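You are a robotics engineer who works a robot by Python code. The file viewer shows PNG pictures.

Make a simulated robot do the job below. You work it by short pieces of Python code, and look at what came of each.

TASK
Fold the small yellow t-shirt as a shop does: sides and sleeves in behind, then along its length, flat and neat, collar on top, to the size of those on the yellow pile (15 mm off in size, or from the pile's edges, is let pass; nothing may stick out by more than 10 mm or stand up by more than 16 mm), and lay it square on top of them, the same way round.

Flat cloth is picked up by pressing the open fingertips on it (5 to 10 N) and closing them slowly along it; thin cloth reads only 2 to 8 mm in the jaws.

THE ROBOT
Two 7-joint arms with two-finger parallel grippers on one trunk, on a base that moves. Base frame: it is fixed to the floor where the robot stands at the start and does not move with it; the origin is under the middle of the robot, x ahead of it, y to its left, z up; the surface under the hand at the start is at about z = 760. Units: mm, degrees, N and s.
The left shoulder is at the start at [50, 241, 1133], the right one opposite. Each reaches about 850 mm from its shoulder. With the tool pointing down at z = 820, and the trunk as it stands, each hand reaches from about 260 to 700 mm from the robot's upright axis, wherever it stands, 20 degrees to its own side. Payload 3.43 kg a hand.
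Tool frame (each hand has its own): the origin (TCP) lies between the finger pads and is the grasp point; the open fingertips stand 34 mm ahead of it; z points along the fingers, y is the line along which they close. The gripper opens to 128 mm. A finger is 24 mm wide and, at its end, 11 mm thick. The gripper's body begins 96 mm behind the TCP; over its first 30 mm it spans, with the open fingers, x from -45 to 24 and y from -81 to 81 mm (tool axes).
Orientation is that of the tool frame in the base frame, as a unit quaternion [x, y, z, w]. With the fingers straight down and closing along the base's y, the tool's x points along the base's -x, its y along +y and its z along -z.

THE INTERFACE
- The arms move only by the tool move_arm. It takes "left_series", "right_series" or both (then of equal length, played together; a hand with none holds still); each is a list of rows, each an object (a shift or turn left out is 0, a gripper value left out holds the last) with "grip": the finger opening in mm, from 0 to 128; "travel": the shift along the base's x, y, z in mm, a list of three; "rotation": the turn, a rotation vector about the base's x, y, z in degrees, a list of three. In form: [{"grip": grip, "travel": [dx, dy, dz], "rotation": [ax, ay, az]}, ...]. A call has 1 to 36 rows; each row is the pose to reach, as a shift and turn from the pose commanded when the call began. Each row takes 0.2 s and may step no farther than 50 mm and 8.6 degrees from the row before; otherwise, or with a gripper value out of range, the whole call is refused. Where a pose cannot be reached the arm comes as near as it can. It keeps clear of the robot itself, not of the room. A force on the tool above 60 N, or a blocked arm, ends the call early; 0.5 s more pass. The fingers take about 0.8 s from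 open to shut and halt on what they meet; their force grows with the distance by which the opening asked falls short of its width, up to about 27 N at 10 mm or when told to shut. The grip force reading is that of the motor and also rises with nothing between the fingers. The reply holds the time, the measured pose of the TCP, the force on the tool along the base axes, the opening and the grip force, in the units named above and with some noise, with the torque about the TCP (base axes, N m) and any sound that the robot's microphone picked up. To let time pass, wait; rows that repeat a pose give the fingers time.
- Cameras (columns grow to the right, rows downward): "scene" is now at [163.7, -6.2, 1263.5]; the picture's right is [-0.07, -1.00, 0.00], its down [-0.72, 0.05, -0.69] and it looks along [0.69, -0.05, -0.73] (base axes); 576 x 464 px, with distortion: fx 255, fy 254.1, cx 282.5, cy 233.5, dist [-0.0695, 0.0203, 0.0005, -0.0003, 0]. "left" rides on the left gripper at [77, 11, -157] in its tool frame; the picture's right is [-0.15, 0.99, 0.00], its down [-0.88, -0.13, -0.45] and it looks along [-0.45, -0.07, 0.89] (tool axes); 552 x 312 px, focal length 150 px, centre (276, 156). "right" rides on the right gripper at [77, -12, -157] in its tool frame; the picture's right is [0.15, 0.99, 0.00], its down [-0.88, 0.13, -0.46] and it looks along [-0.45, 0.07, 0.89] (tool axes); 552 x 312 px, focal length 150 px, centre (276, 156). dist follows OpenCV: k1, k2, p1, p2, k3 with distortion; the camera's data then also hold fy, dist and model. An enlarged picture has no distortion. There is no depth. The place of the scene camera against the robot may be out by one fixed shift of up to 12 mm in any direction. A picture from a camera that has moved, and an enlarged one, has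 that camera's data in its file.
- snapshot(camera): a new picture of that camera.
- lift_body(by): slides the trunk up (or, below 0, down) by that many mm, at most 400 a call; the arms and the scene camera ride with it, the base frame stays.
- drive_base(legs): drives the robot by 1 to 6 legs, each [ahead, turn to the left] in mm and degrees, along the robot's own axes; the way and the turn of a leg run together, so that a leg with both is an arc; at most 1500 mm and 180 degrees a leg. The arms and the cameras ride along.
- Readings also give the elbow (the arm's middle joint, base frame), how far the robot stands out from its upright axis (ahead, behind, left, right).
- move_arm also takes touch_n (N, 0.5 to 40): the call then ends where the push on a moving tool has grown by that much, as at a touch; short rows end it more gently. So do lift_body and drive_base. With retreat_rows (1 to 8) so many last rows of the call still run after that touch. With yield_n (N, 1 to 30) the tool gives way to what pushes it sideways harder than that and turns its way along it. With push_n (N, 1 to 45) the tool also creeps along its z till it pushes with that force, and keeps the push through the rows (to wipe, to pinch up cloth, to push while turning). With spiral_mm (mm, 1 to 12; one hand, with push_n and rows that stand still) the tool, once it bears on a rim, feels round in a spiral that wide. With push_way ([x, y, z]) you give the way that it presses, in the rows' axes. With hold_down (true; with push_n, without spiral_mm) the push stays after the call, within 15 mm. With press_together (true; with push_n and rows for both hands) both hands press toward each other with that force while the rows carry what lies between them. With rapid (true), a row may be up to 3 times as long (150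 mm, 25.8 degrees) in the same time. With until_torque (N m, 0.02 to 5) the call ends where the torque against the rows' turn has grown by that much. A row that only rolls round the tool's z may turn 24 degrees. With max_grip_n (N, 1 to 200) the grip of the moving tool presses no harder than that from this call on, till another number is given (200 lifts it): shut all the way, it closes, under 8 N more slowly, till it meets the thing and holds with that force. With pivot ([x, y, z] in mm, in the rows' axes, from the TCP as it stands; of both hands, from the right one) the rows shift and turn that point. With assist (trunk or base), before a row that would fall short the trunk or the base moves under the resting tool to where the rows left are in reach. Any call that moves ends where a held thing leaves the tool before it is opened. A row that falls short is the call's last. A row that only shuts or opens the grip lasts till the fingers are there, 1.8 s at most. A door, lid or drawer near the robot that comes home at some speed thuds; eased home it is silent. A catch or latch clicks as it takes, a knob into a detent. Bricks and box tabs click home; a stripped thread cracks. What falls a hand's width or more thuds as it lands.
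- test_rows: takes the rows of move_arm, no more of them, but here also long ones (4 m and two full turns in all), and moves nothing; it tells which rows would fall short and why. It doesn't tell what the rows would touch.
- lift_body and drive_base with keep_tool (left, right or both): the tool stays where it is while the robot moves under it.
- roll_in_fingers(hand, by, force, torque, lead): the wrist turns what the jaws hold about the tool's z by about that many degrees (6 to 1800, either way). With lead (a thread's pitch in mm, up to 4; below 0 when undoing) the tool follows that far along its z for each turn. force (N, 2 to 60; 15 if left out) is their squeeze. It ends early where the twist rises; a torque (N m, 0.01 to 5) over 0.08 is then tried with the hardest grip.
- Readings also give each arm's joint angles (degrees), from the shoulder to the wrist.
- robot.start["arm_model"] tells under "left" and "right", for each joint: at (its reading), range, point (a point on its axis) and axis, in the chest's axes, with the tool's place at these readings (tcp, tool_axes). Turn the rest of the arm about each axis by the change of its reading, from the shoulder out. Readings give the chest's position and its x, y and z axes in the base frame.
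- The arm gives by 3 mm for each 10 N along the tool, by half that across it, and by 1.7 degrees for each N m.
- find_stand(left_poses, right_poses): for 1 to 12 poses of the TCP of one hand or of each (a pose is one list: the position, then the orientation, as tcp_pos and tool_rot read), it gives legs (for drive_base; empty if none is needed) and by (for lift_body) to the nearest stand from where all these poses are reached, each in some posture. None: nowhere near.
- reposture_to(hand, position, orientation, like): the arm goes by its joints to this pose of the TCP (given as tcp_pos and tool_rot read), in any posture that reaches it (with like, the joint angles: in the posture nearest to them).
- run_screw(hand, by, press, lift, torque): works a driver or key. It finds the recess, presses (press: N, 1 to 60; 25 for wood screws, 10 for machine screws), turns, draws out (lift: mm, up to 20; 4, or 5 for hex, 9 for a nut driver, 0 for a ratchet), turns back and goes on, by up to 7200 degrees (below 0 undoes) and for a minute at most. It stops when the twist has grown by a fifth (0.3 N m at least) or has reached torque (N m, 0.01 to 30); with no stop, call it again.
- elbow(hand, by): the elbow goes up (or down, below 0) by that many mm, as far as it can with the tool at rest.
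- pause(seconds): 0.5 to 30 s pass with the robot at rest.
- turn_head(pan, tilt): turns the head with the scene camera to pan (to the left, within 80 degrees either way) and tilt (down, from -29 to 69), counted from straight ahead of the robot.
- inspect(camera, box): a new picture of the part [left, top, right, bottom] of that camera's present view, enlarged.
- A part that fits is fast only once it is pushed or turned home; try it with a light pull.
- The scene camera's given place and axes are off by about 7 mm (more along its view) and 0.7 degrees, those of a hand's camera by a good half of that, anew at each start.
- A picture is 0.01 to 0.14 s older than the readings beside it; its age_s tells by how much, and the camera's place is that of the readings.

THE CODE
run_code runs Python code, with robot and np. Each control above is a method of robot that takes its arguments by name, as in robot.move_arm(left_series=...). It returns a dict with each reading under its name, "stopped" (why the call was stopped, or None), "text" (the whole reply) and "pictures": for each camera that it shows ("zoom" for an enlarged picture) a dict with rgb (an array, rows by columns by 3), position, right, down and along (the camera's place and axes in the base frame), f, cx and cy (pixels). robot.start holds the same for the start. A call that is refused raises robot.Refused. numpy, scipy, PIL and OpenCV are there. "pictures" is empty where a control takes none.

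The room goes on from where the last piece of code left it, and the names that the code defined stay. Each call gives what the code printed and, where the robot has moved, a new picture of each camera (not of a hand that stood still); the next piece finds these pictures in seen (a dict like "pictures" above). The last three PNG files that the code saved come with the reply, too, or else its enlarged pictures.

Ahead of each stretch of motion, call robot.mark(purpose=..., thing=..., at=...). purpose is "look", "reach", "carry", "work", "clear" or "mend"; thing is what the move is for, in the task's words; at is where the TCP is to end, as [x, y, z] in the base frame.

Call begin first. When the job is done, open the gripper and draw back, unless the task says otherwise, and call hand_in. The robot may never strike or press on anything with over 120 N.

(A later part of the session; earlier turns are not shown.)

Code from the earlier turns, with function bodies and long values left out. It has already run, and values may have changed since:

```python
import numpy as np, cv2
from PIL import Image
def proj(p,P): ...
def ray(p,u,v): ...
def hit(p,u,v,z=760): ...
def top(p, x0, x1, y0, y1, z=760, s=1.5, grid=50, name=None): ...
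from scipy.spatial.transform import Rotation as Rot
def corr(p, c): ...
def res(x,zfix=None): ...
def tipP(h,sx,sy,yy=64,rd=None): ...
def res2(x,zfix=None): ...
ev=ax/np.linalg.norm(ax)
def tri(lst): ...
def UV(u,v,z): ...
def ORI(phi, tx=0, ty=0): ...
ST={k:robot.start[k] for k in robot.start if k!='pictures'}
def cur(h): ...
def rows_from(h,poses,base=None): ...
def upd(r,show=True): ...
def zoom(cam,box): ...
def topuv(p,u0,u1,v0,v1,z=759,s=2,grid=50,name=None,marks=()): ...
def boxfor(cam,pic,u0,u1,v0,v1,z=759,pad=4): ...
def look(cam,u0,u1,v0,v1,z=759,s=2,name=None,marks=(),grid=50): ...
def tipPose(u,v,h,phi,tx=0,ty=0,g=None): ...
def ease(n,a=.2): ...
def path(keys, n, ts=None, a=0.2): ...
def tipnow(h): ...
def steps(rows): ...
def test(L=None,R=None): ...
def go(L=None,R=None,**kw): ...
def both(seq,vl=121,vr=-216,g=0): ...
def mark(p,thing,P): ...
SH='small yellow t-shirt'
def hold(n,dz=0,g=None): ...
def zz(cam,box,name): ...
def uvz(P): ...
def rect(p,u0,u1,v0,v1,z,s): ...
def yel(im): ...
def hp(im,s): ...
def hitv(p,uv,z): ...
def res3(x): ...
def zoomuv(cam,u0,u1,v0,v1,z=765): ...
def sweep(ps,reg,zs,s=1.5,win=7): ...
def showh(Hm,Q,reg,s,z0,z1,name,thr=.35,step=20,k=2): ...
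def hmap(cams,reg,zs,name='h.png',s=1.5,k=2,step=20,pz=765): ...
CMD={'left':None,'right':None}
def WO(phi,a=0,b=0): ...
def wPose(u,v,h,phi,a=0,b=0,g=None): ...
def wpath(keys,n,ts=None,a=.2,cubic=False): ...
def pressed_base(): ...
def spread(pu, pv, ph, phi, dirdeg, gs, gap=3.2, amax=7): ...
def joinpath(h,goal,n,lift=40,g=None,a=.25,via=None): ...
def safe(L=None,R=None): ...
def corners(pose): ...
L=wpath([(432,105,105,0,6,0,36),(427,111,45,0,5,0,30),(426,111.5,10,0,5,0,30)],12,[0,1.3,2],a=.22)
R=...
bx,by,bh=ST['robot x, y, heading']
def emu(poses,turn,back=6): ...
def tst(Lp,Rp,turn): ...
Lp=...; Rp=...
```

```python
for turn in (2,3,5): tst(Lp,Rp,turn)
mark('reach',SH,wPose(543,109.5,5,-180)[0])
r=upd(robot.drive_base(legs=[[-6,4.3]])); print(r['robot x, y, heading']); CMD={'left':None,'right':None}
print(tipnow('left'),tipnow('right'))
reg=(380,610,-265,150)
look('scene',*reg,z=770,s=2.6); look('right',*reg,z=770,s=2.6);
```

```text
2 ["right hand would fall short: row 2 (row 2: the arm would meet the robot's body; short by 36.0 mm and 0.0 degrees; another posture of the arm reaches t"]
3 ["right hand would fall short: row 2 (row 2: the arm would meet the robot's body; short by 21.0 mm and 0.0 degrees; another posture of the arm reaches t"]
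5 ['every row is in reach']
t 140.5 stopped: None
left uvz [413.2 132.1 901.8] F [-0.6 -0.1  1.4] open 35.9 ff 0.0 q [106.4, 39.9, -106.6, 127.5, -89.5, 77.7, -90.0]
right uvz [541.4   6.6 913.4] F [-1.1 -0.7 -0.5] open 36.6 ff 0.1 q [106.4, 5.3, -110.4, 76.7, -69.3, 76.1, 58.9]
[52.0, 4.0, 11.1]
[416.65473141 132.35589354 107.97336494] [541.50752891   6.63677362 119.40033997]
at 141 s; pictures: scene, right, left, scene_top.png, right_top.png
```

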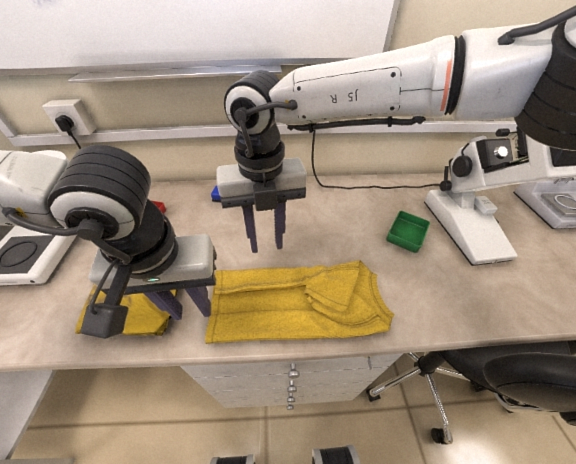

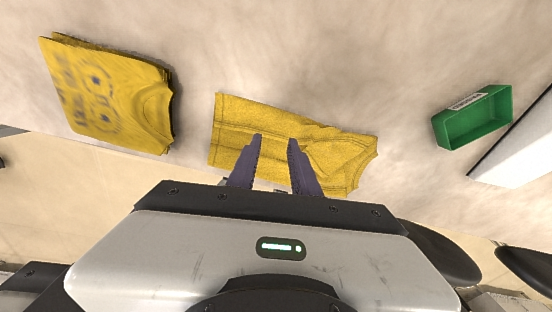

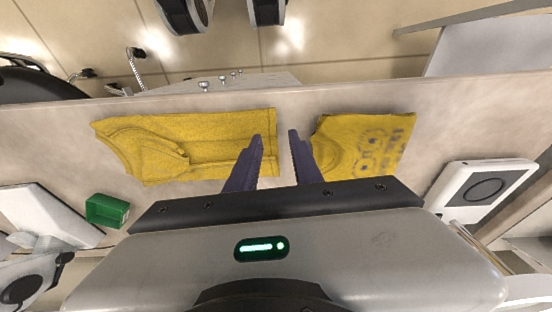

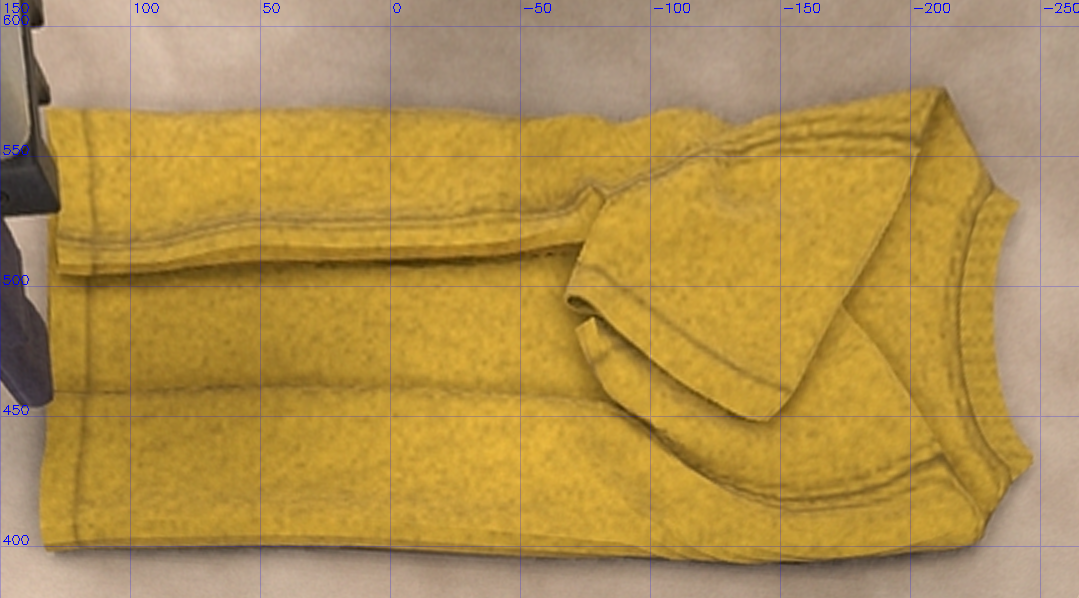

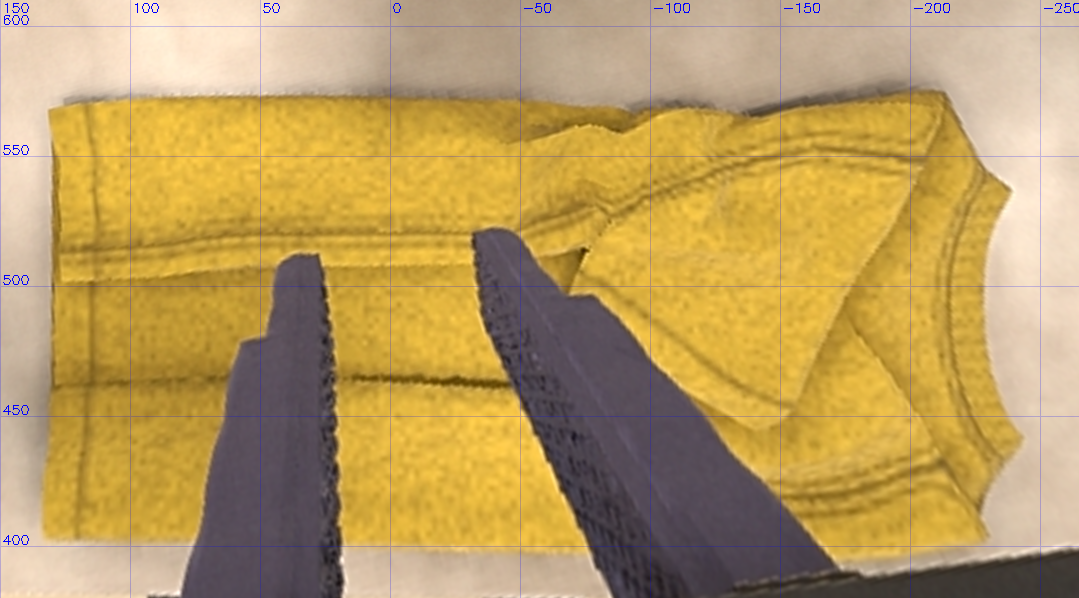

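```python
l0=tipnow('left'); r0=tipnow('right')
L=wpath([(*l0,4,6,0,36),(426,114,45,0,5,0,30),(426,111,10,0,5,0,30)],11,[0,1.3,2],a=.22)
R=wpath([(*r0,-173,0,0,36),(544,75,90,-178,-2,0,30),(544,104,40,-180,-2,0,30),(544,106.5,10,-180,-2,0,30)],11,[0,1,1.7,2.3],a=.22)
if safe(L,R):
    mark('reach',SH,R[-1][0]); r=go(L,R)
    rows=[{'travel':[0,0,-2]},{'travel':[0,0,-4]}]+hold(6,-4)
    r=upd(robot.move_arm(left_series=rows,right_series=rows,push_n=8)); print(tipnow('left'),tipnow('right'))
    look('left',380,480,60,160,z=766,s=5,grid=25);look('right',500,600,60,160,z=766,s=5,grid=25)
```

```text
[(12.0, 1.0), (24.2, 1.5)] ok
t 143.2 stopped: None
left uvz [422.8 111.  803.8] F [ 1.  -1.4  3.3] open 28.9 ff 0.1 q [93.7, 33.3, -113.0, 120.3, -103.4, 70.1, -90.8]
right uvz [544.7 107.1 804.4] F [-2.4 -1.1  1.1] open 30.7 ff 0.1 q [89.7, -17.2, -114.3, 45.5, -70.6, 73.7, 59.8]
["left joints allow a turn about the tool's z of: [80.0, -270.0]", "right joints allow a turn about the tool's z of: [50.0, -230.0]"]
tips [425.7 110.9   9.9] [543.4 107.3  10.4]
t 144.9 stopped: None
left uvz [422.8 110.8 799.4] F [ 0.3 -0.8  7.8] open 28.9 ff 0.6 q [93.1, 33.0, -113.4, 119.9, -104.1, 69.8, -90.7]
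right uvz [545.  107.  798.6] F [-4.1 -1.6  8.4] open 30.7 ff 0.2 q [88.9, -17.4, -114.6, 44.8, -70.9, 73.2, 59.5]
[425.68020466 110.70966071   5.52643212] [543.69525103 107.21444372   4.62461622]
at 145 s; pictures: scene, right, left, left_top.png, right_top.png
```

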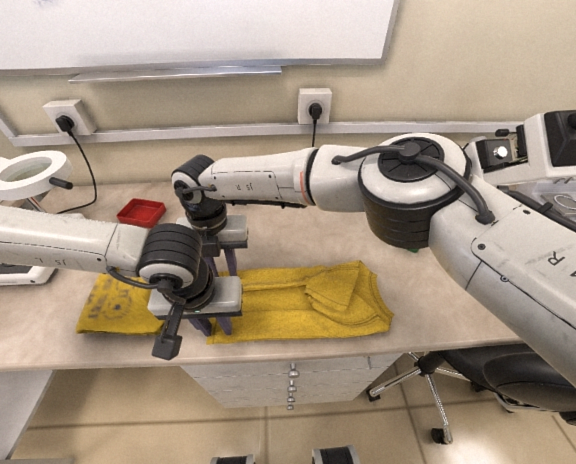

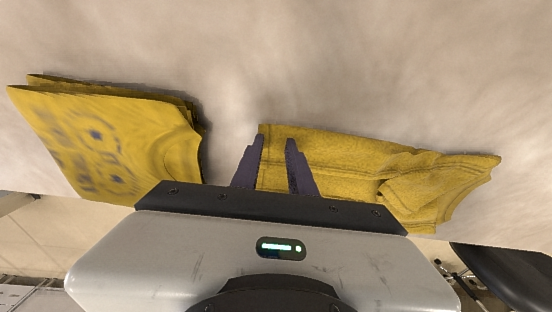

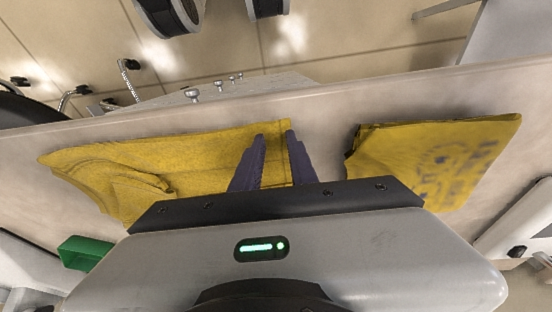

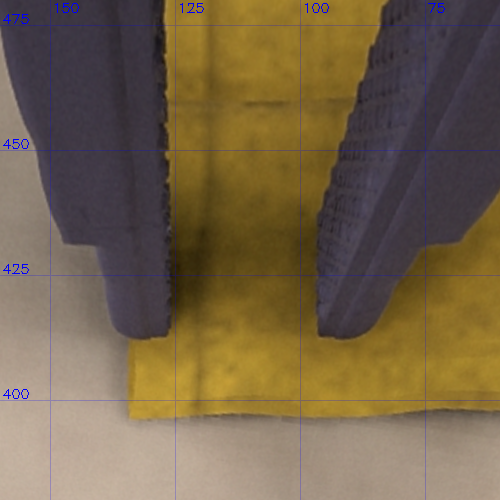

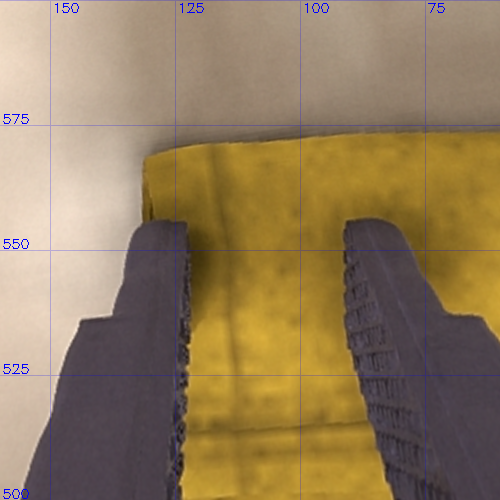

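```python
gs=[27,23,19,15,10,5,0,0,0,0,0,0]
rw=[{'travel':[float(t) for t in -ev*0.15*(i+1)],'grip':g} for i,g in enumerate(gs)]
mark('work',SH,cur('right')[0])
r=upd(robot.move_arm(left_series=rw,right_series=rw,push_n=8))
zz('left',[215,95,335,165],'zl.png'); zz('right',[215,95,335,165],'zr.png');
```

```text
t 154.7 stopped: None
left uvz [422.7 109.6 799.3] F [0.2 0.3 8.2] open 7.4 ff 4.4 q [93.0, 32.6, -113.3, 119.9, -104.3, 70.0, -90.3]
right uvz [545.  105.8 798.3] F [-1.5  0.1  7.8] open 2.6 ff 12.7 q [89.1, -17.2, -114.7, 45.4, -71.2, 73.0, 60.1]
at 155 s; pictures: scene, right, left, zl.png, zr.png
```

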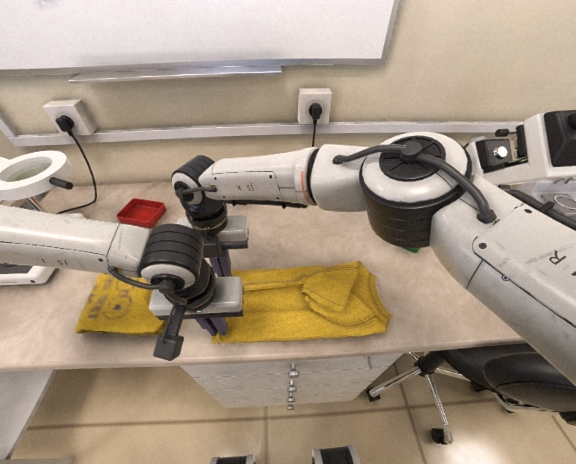

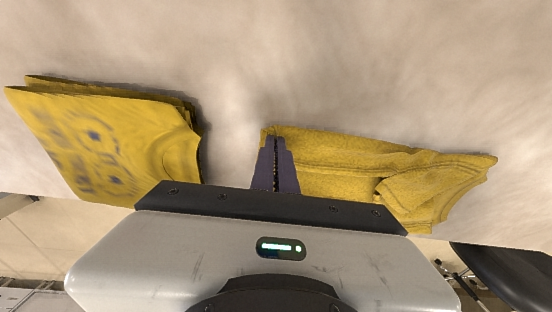

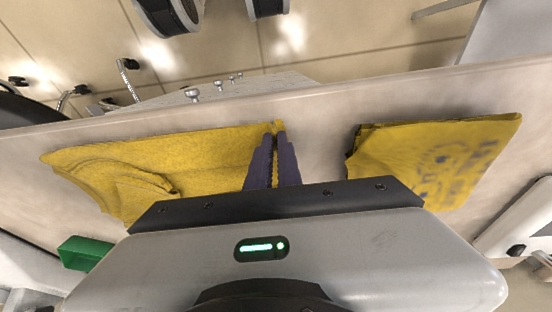

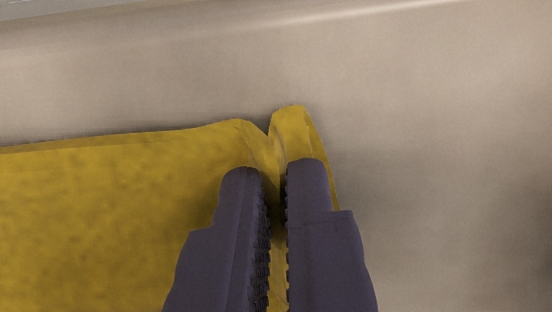

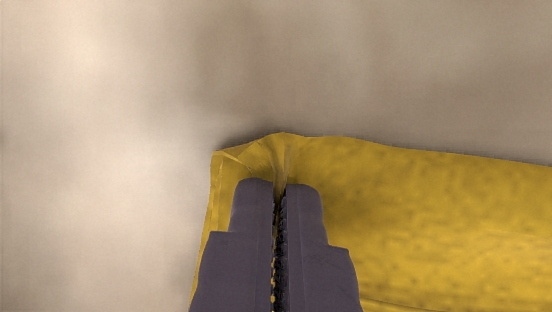

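```python
pressed_base()
l0=tipnow('left'); r0=tipnow('right'); print(l0,r0)
L=wpath([(*l0,0,5,0,0),(426,112,25,0,5,6,0),(426,120,48,0,5,18,0)],7,[0,1,2],a=.3)
R=wpath([(*r0,-180,-2,0,0),(544,109,25,-180,-2,6,0),(544,117,48,-180,-2,18,0)],7,[0,1,2],a=.3)
if safe(L,R):
    mark('work',SH,R[-1][0]); r=go(L,R)
    zz('left',[150,80,350,190],'zl.png'); zz('right',[200,80,400,190],'zr.png'); zz('scene',[180,240,400,360],'zs.png')
```

```text
[425.79544375 109.61602758   5.43947043] [543.9577212  105.89471527   4.31741676]
[(8.7, 4.7), (8.7, 4.7)] ok
t 156.6 stopped: None
left uvz [423.5 109.1 841.8] F [ 0.8 -1.   1.4] open 6.7 ff 2.7 q [98.9, 18.3, -111.9, 113.3, -93.2, 87.5, -85.8]
right uvz [544.8 104.9 838.6] F [ 0.1 -0.5 -1.1] open 2.2 ff 12.0 q [92.2, -0.2, -107.6, 66.5, -70.0, 59.6, 61.9]
["left joints allow a turn about the tool's z of: [80.0, -260.0]", "right joints allow a turn about the tool's z of: [130.0, -230.0]"]
tips [426.2 119.6  49.6] [543.5 115.4  46.3]
at 157 s; pictures: scene, right, left, zl.png, zr.png, zs.png
```

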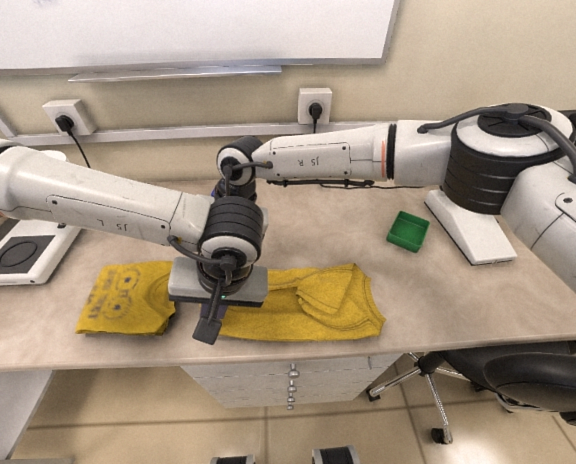

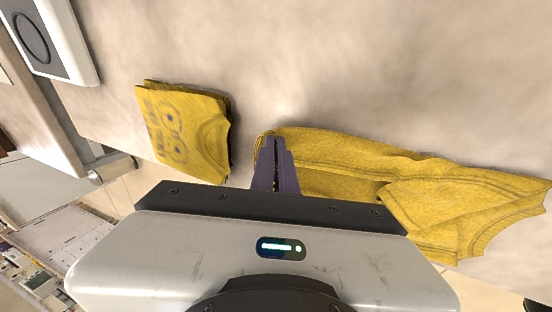

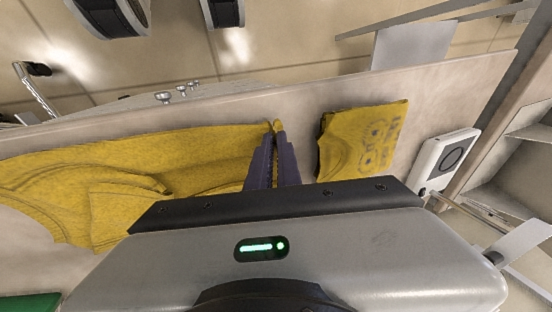

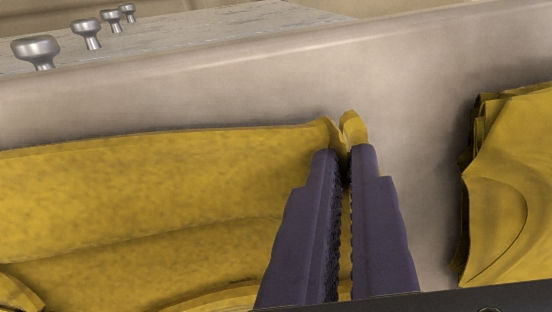

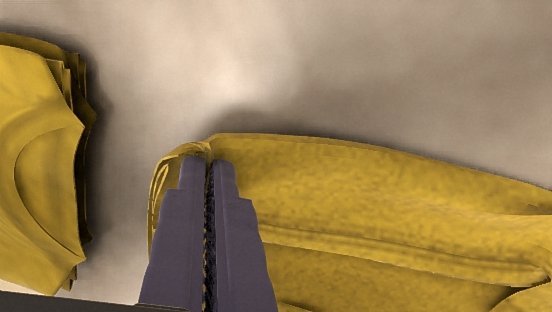

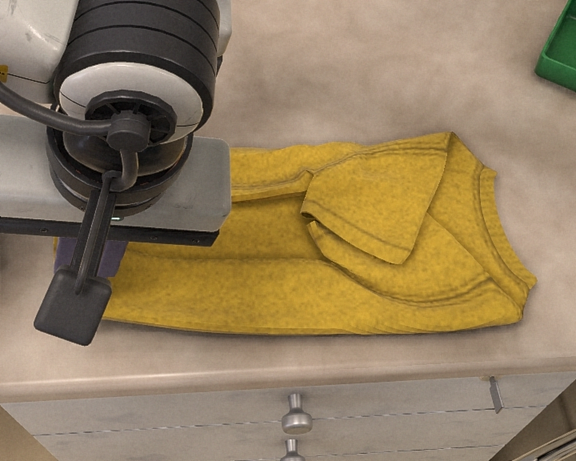

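```python
L=wpath([(426,120,48,0,5,18,0),(426,145,56,0,5,25,0),(426,167,66,0,5,30,0)],8,[0,1,2],a=.3)
R=wpath([(544,117,48,-180,-2,18,0),(544,142,56,-180,-2,25,0),(544,164,66,-180,-2,30,0)],8,[0,1,2],a=.3)
if safe(L,R):
    mark('work',SH,R[-1][0]); r=go(L,R)
    look('scene',370,620,-240,200,z=768,s=2.4); look('left',370,620,-240,200,z=768,s=2.4); look('right',370,620,-240,200,z=768,s=2.4)
```

```text
[(7.7, 2.4), (7.7, 2.4)] ok
t 158.7 stopped: None
left uvz [424.  150.2 856.5] F [-1.3 -0.8  2.2] open 6.7 ff 2.5 q [101.3, 16.3, -115.2, 112.5, -91.0, 95.7, -85.5]
right uvz [544.4 146.1 854. ] F [ 0.3 -2.1 -0.4] open 2.2 ff 13.4 q [88.8, 1.2, -102.9, 67.2, -69.0, 51.9, 59.3]
["left joints allow a turn about the tool's z of: [80.0, -260.0]", "right joints allow a turn about the tool's z of: [150.0, -230.0]"]
tips [426.6 167.1  67.1] [543.3 163.   64.5]
at 159 s; pictures: scene, right, left, scene_top.png, left_top.png, right_top.png
```

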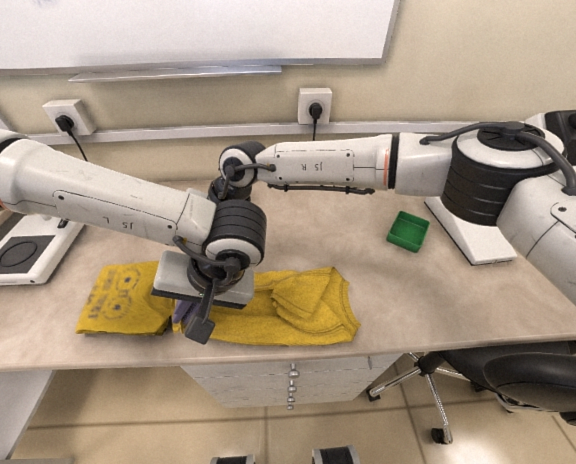

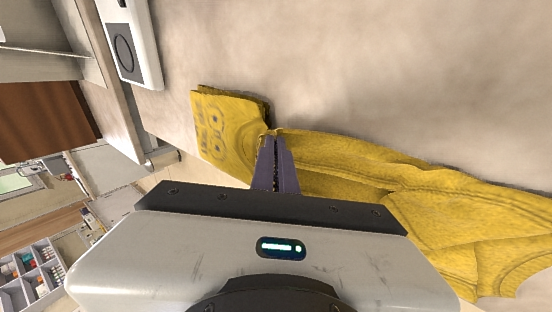

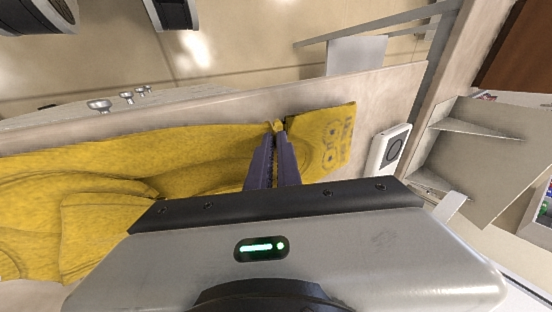

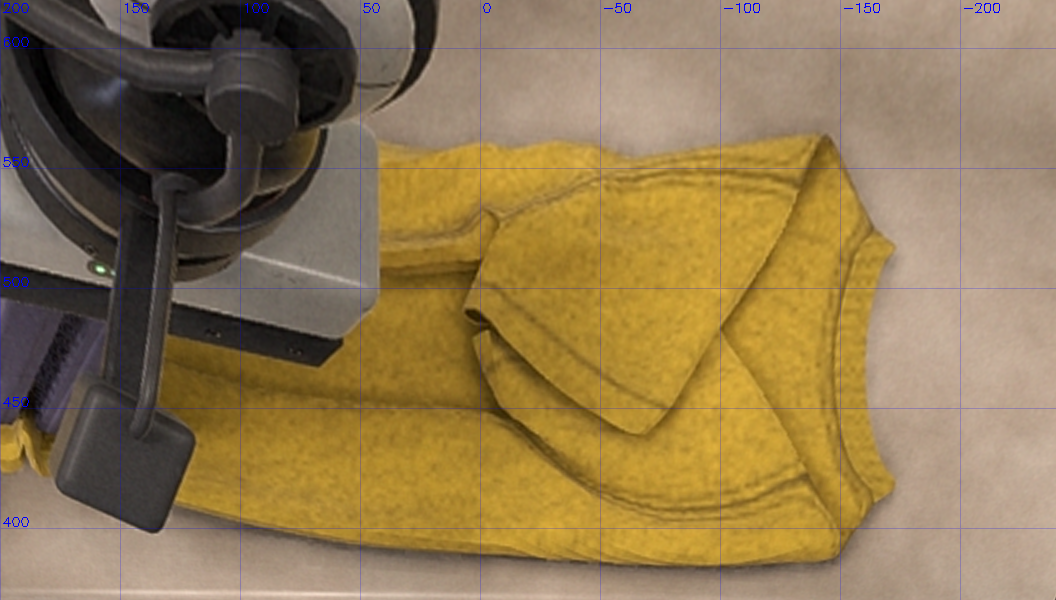

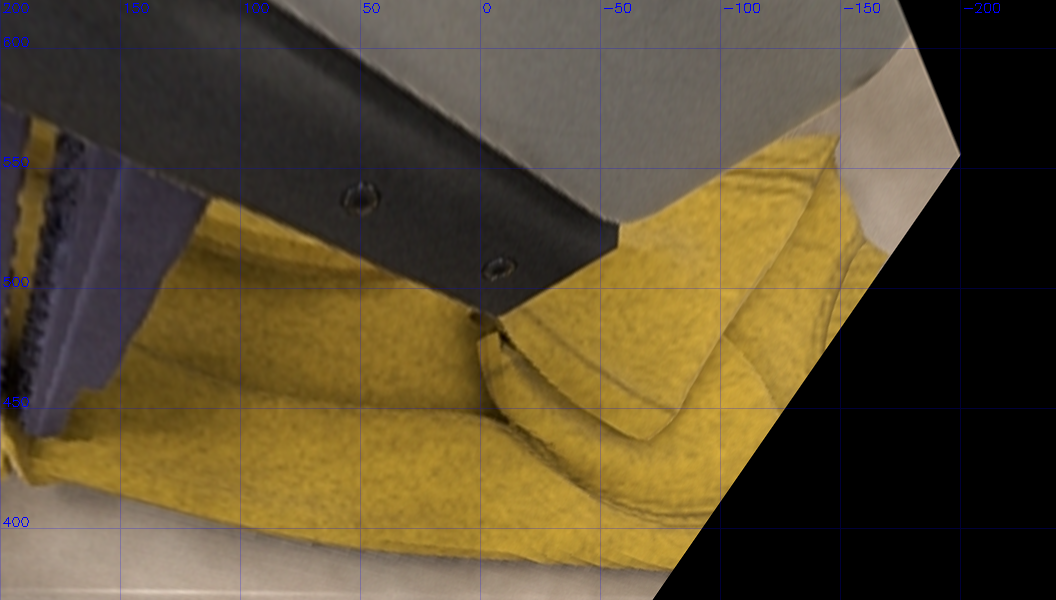

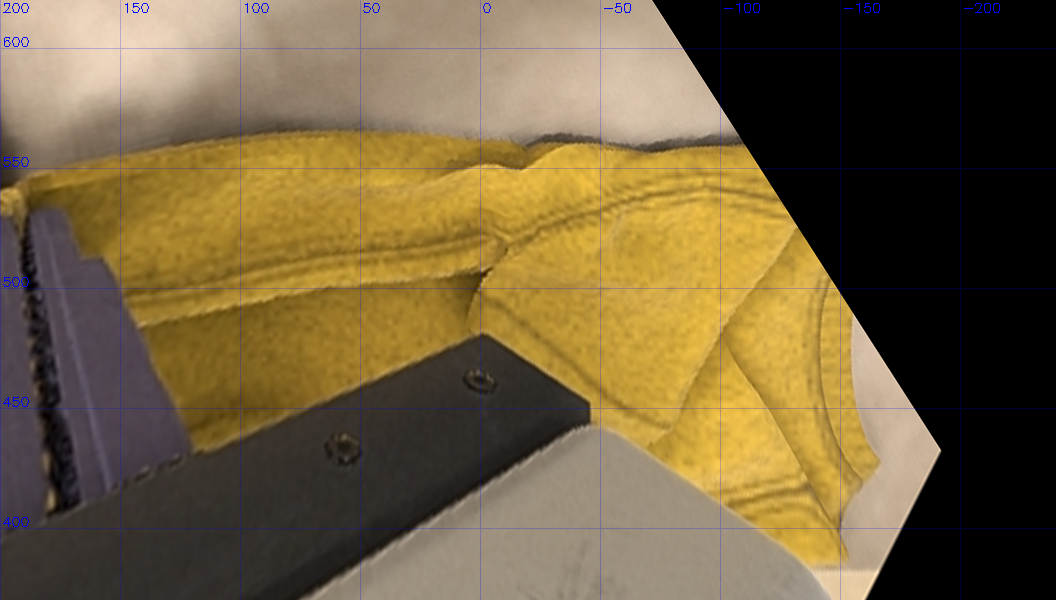

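```python
ts=[0,1,2.2,3.5,4.9,6.3,7.5]
vv=[167,137,82,12,-63,-123,-153]; hh=[66,105,138,148,135,88,32]; du=[0,-1,-3,-5,-8,-10,-10]
L=wpath([(426+d,v,h,0,5,b,0) for v,h,d,b in zip(vv,hh,du,[30,31,31,28,18,7,0])],26,ts,a=.13)
R=wpath([(544+d,v-2,h+e,-180,-2,b,0) for v,h,d,b,e in zip(vv,hh,du,[30,32,35,38,40,40,40],[0,0,0,0,0,1,3])],26,ts,a=.13)
if safe(L,R):
    mark('work',SH,R[-1][0]); r=go(L,R)
    look('scene',360,600,-220,80,z=775,s=3); look('left',360,600,-220,80,z=775,s=3); look('right',360,600,-220,80,z=775,s=3)
```

```text
[(18.5, 2.7), (18.9, 0.9)] ok
t 164.5 stopped: None
left uvz [ 413.  -152.8  827.5] F [0.3 0.6 2.4] open 4.4 ff 26.9 q [95.7, -15.8, -108.2, 81.4, -86.4, 71.4, -84.1]
right uvz [ 534.2 -178.2  819.2] F [ 0.5 -1.5  0.8] open 2.2 ff 12.8 q [77.1, 54.4, -95.8, 89.2, -57.6, 55.8, 19.6]
["left joints allow a turn about the tool's z of: [80.0, -220.0]", "right joints allow a turn about the tool's z of: [180.0, -190.0]"]
tips [ 415.9 -153.    33.6] [ 533.2 -156.3   33.1]
at 164 s; pictures: scene, right, left, scene_top.png, left_top.png, right_top.png
```

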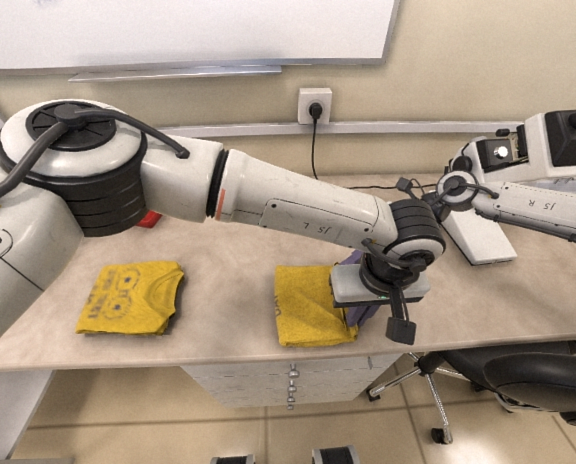

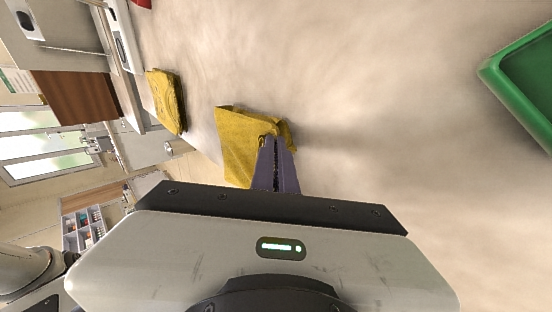

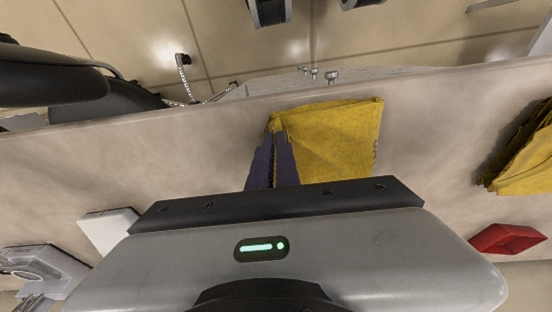

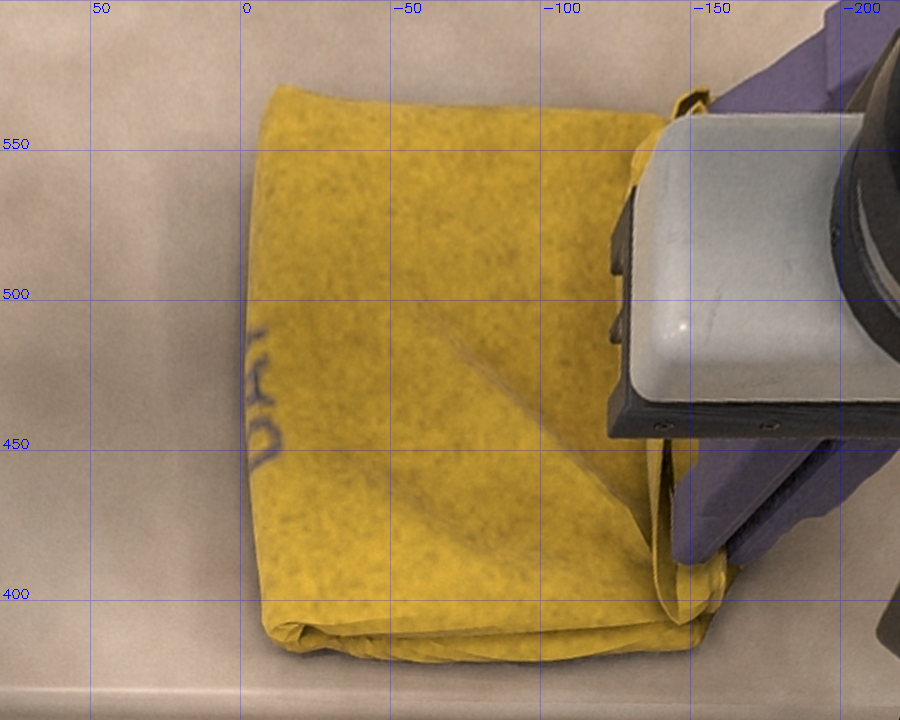

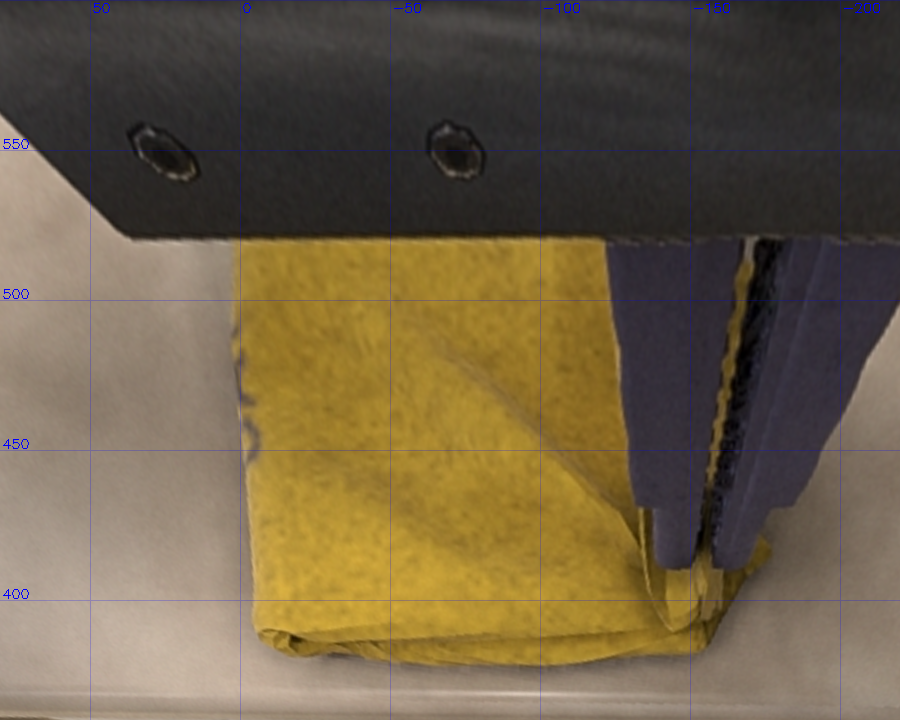

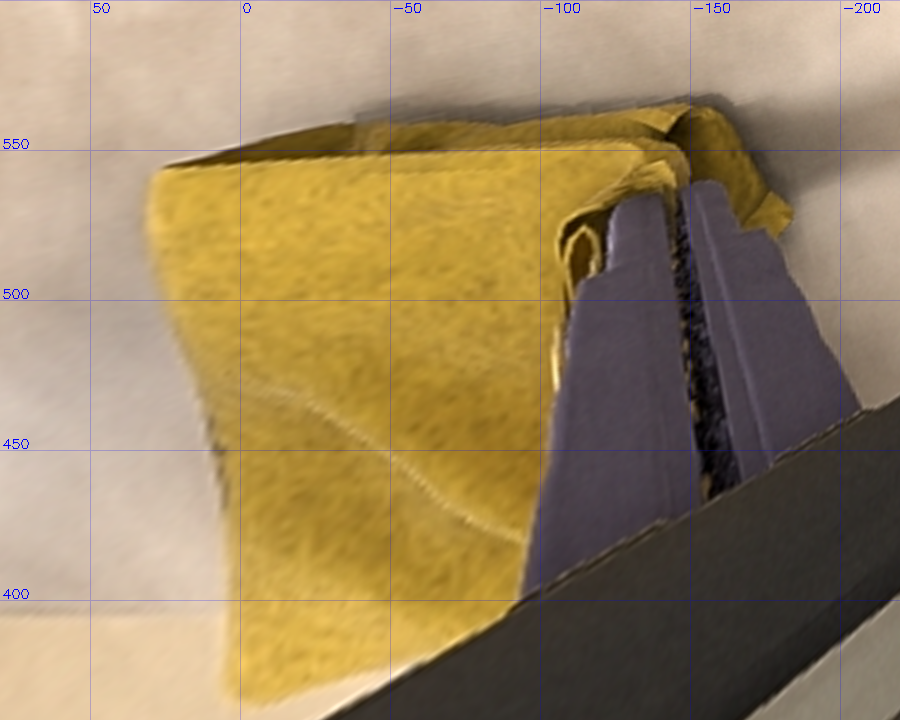

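```python
L=[wPose(416,-153,30,0,5,0,10),wPose(416,-154.5,28,0,5,0,18),wPose(416,-156,28,0,5,0,24),wPose(416,-157.5,30,0,5,0,24)]+wpath([(416,-157.5,30,0,5,0,24),(416,-158,62,0,5,0,24),(415,-125,75,0,5,-3,12),(414,-95,62,0,5,-6,0)],11,[0,1,2,3],a=.25)
R=[wPose(534,-155.5,36,-180,-2,40,10),wPose(534,-157,37,-180,-2,40,18),wPose(534,-158.5,38,-180,-2,39,24),wPose(534,-161,40,-180,-2,37,24)]+wpath([(534,-161,40,-180,-2,37,24),(534,-178,68,-180,-2,25,24),(535,-140,85,-180,-2,8,12),(535,-95,66,-180,-2,-6,0)],11,[0,1,2,3],a=.25)
if safe(L,R):
    mark('clear',SH,R[-1][0]); r=go(L,R)
    reg=(360,600,-210,30)
    pl=look('left',*reg,z=785,s=3.5,grid=25); pr=look('right',*reg,z=785,s=3.5,grid=25)
    Hm,Q=sweep([pl,pr,zoomuv('scene',*reg,785)],reg,np.arange(760,815,1.0),2); showh(Hm,Q,reg,2,760,814,'h.png',step=10)
```

```text
[(16.4, 1.3), (21.9, 6.5)] ok
t 167.8 stopped: None
left uvz [411.5 -91.4 856.7] F [-1.9 -2.8  2.2] open 0.0 ff 19.8 q [99.7, 0.7, -105.7, 101.0, -89.3, 67.6, -80.8]
right uvz [535.7 -92.6 858. ] F [-3.2  0.3  0.6] open 0.0 ff 21.1 q [99.4, 17.8, -109.8, 85.4, -79.9, 80.6, 65.1]
["left joints allow a turn about the tool's z of: [90.0, -250.0]", "right joints allow a turn about the tool's z of: [110.0, -230.0]"]
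tips [414.4 -95.1  63. ] [534.4 -96.2  64.2]
at 168 s; pictures: scene, right, left, left_top.png, right_top.png, h.png
```

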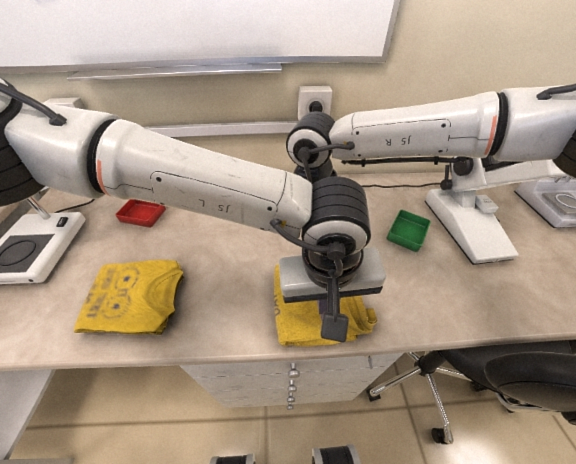

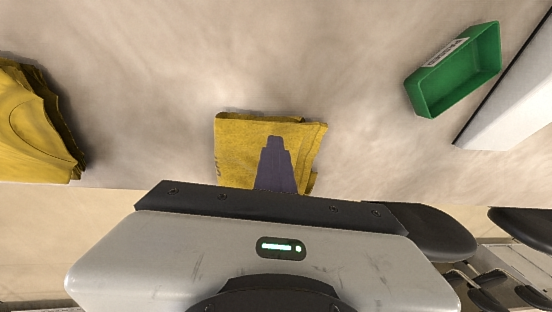

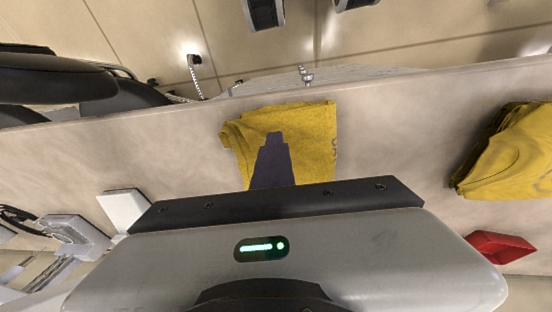

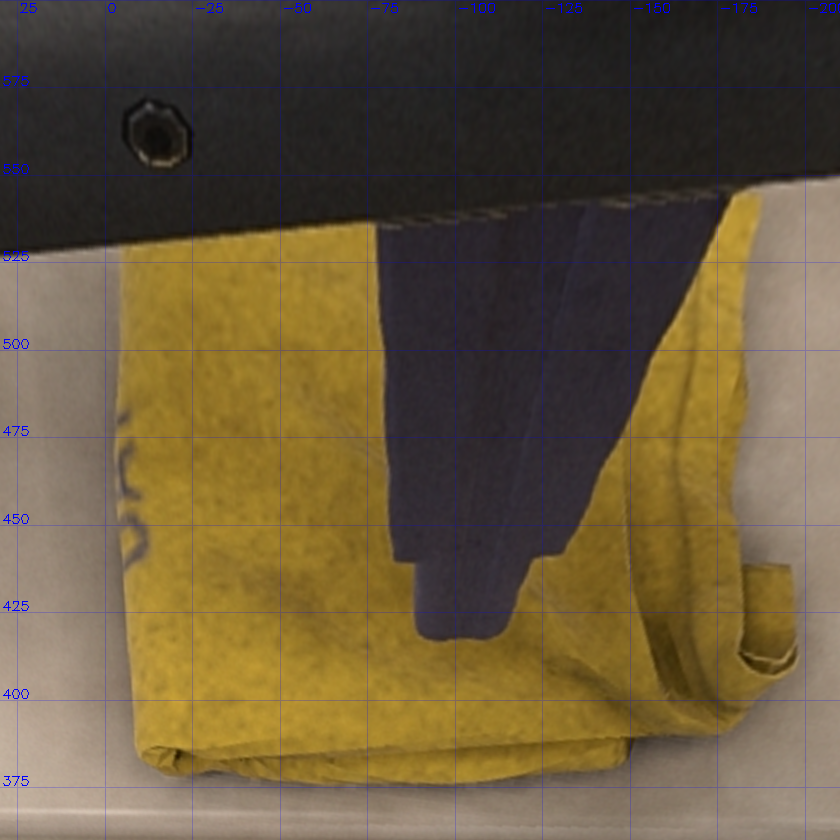

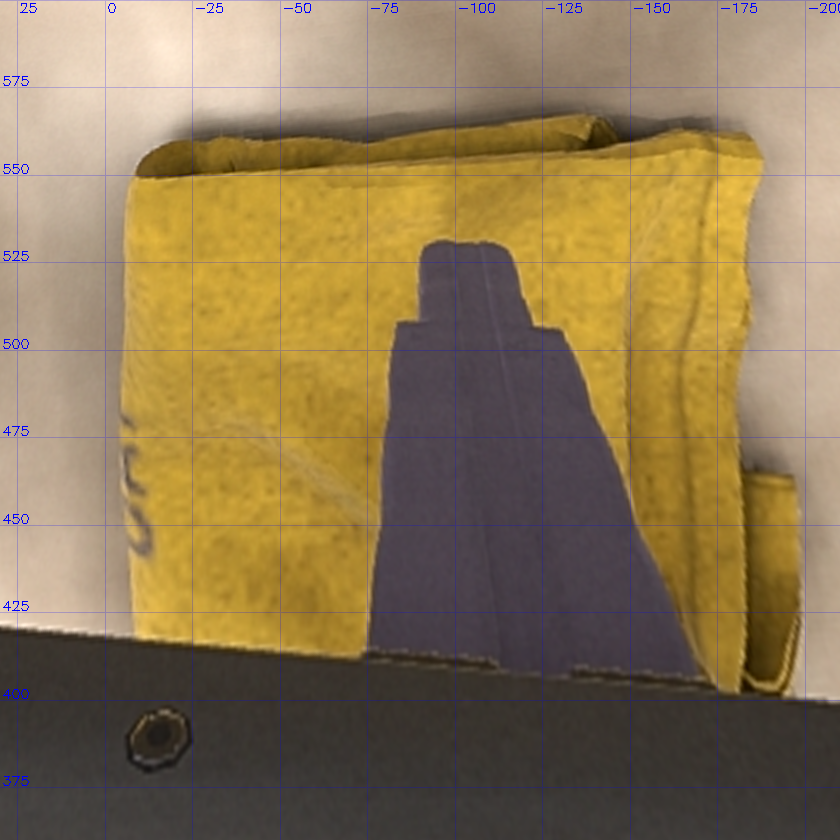

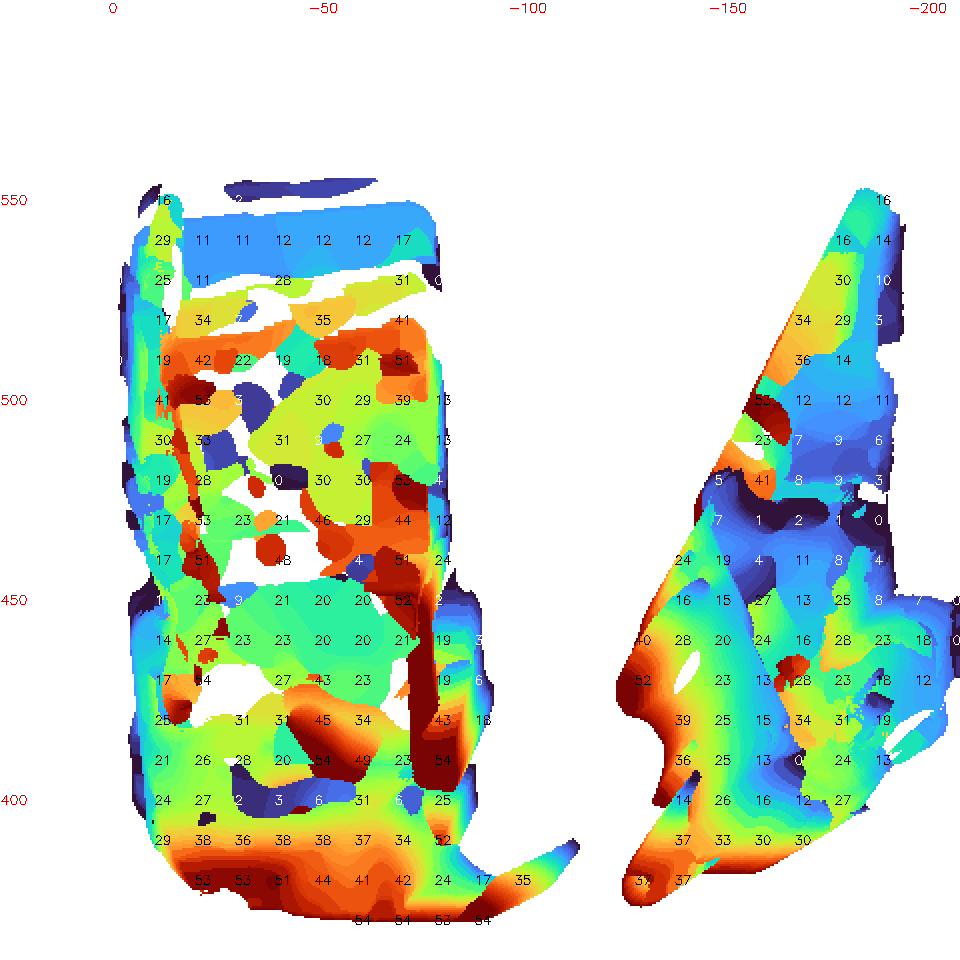

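```python
L=wpath([(414,-95,62,0,5,-6,0),(412,-10,85,0,5,-3,20),(430,80,100,0,3,0,38),(490,105,105,0,-5,0,40)],13,a=.2)
R=wpath([(535,-95,66,-180,-2,-6,0),(540,-140,88,-180,-2,-3,20),(520,-178,102,-180,0,0,38),(470,-185,105,-180,6,0,40)],13,a=.2)
if safe(L,R):
    mark('reach',SH,L[-1][0]); r=go(L,R)
    reg=(360,590,-210,20)
    ps,Hm,Q=hmap(['scene','left','right'],reg,np.arange(760,812,1.0),s=2,step=10,pz=785)
    topuv(ps[0],*reg,z=783,s=4,grid=25,name='scene_top.png'); Image.fromarray(ps[1]['rgb']).resize((1104,624),Image.LANCZOS).save('zl.png')
```

```text
[(26.1, 3.0), (16.8, 1.8)] ok
t 170.9 stopped: None
left uvz [493.1 105.5 900. ] F [-1.2  0.4  1.7] open 38.9 ff 0.1 q [103.3, 28.6, -106.1, 97.7, -74.7, 80.7, -114.8]
right uvz [ 466.2 -186.2  897.4] F [-2.2 -1.6  0.5] open 37.7 ff 0.0 q [107.1, 46.5, -109.3, 119.6, -88.8, 76.8, 72.3]
["left joints allow a turn about the tool's z of: [60.0, -300.0]", "right joints allow a turn about the tool's z of: [100.0, -240.0]"]
tips [490.2 105.2 106.1] [ 469.6 -186.4  103.6]
at 171 s; pictures: scene, right, left, h.png, scene_top.png, zl.png
```

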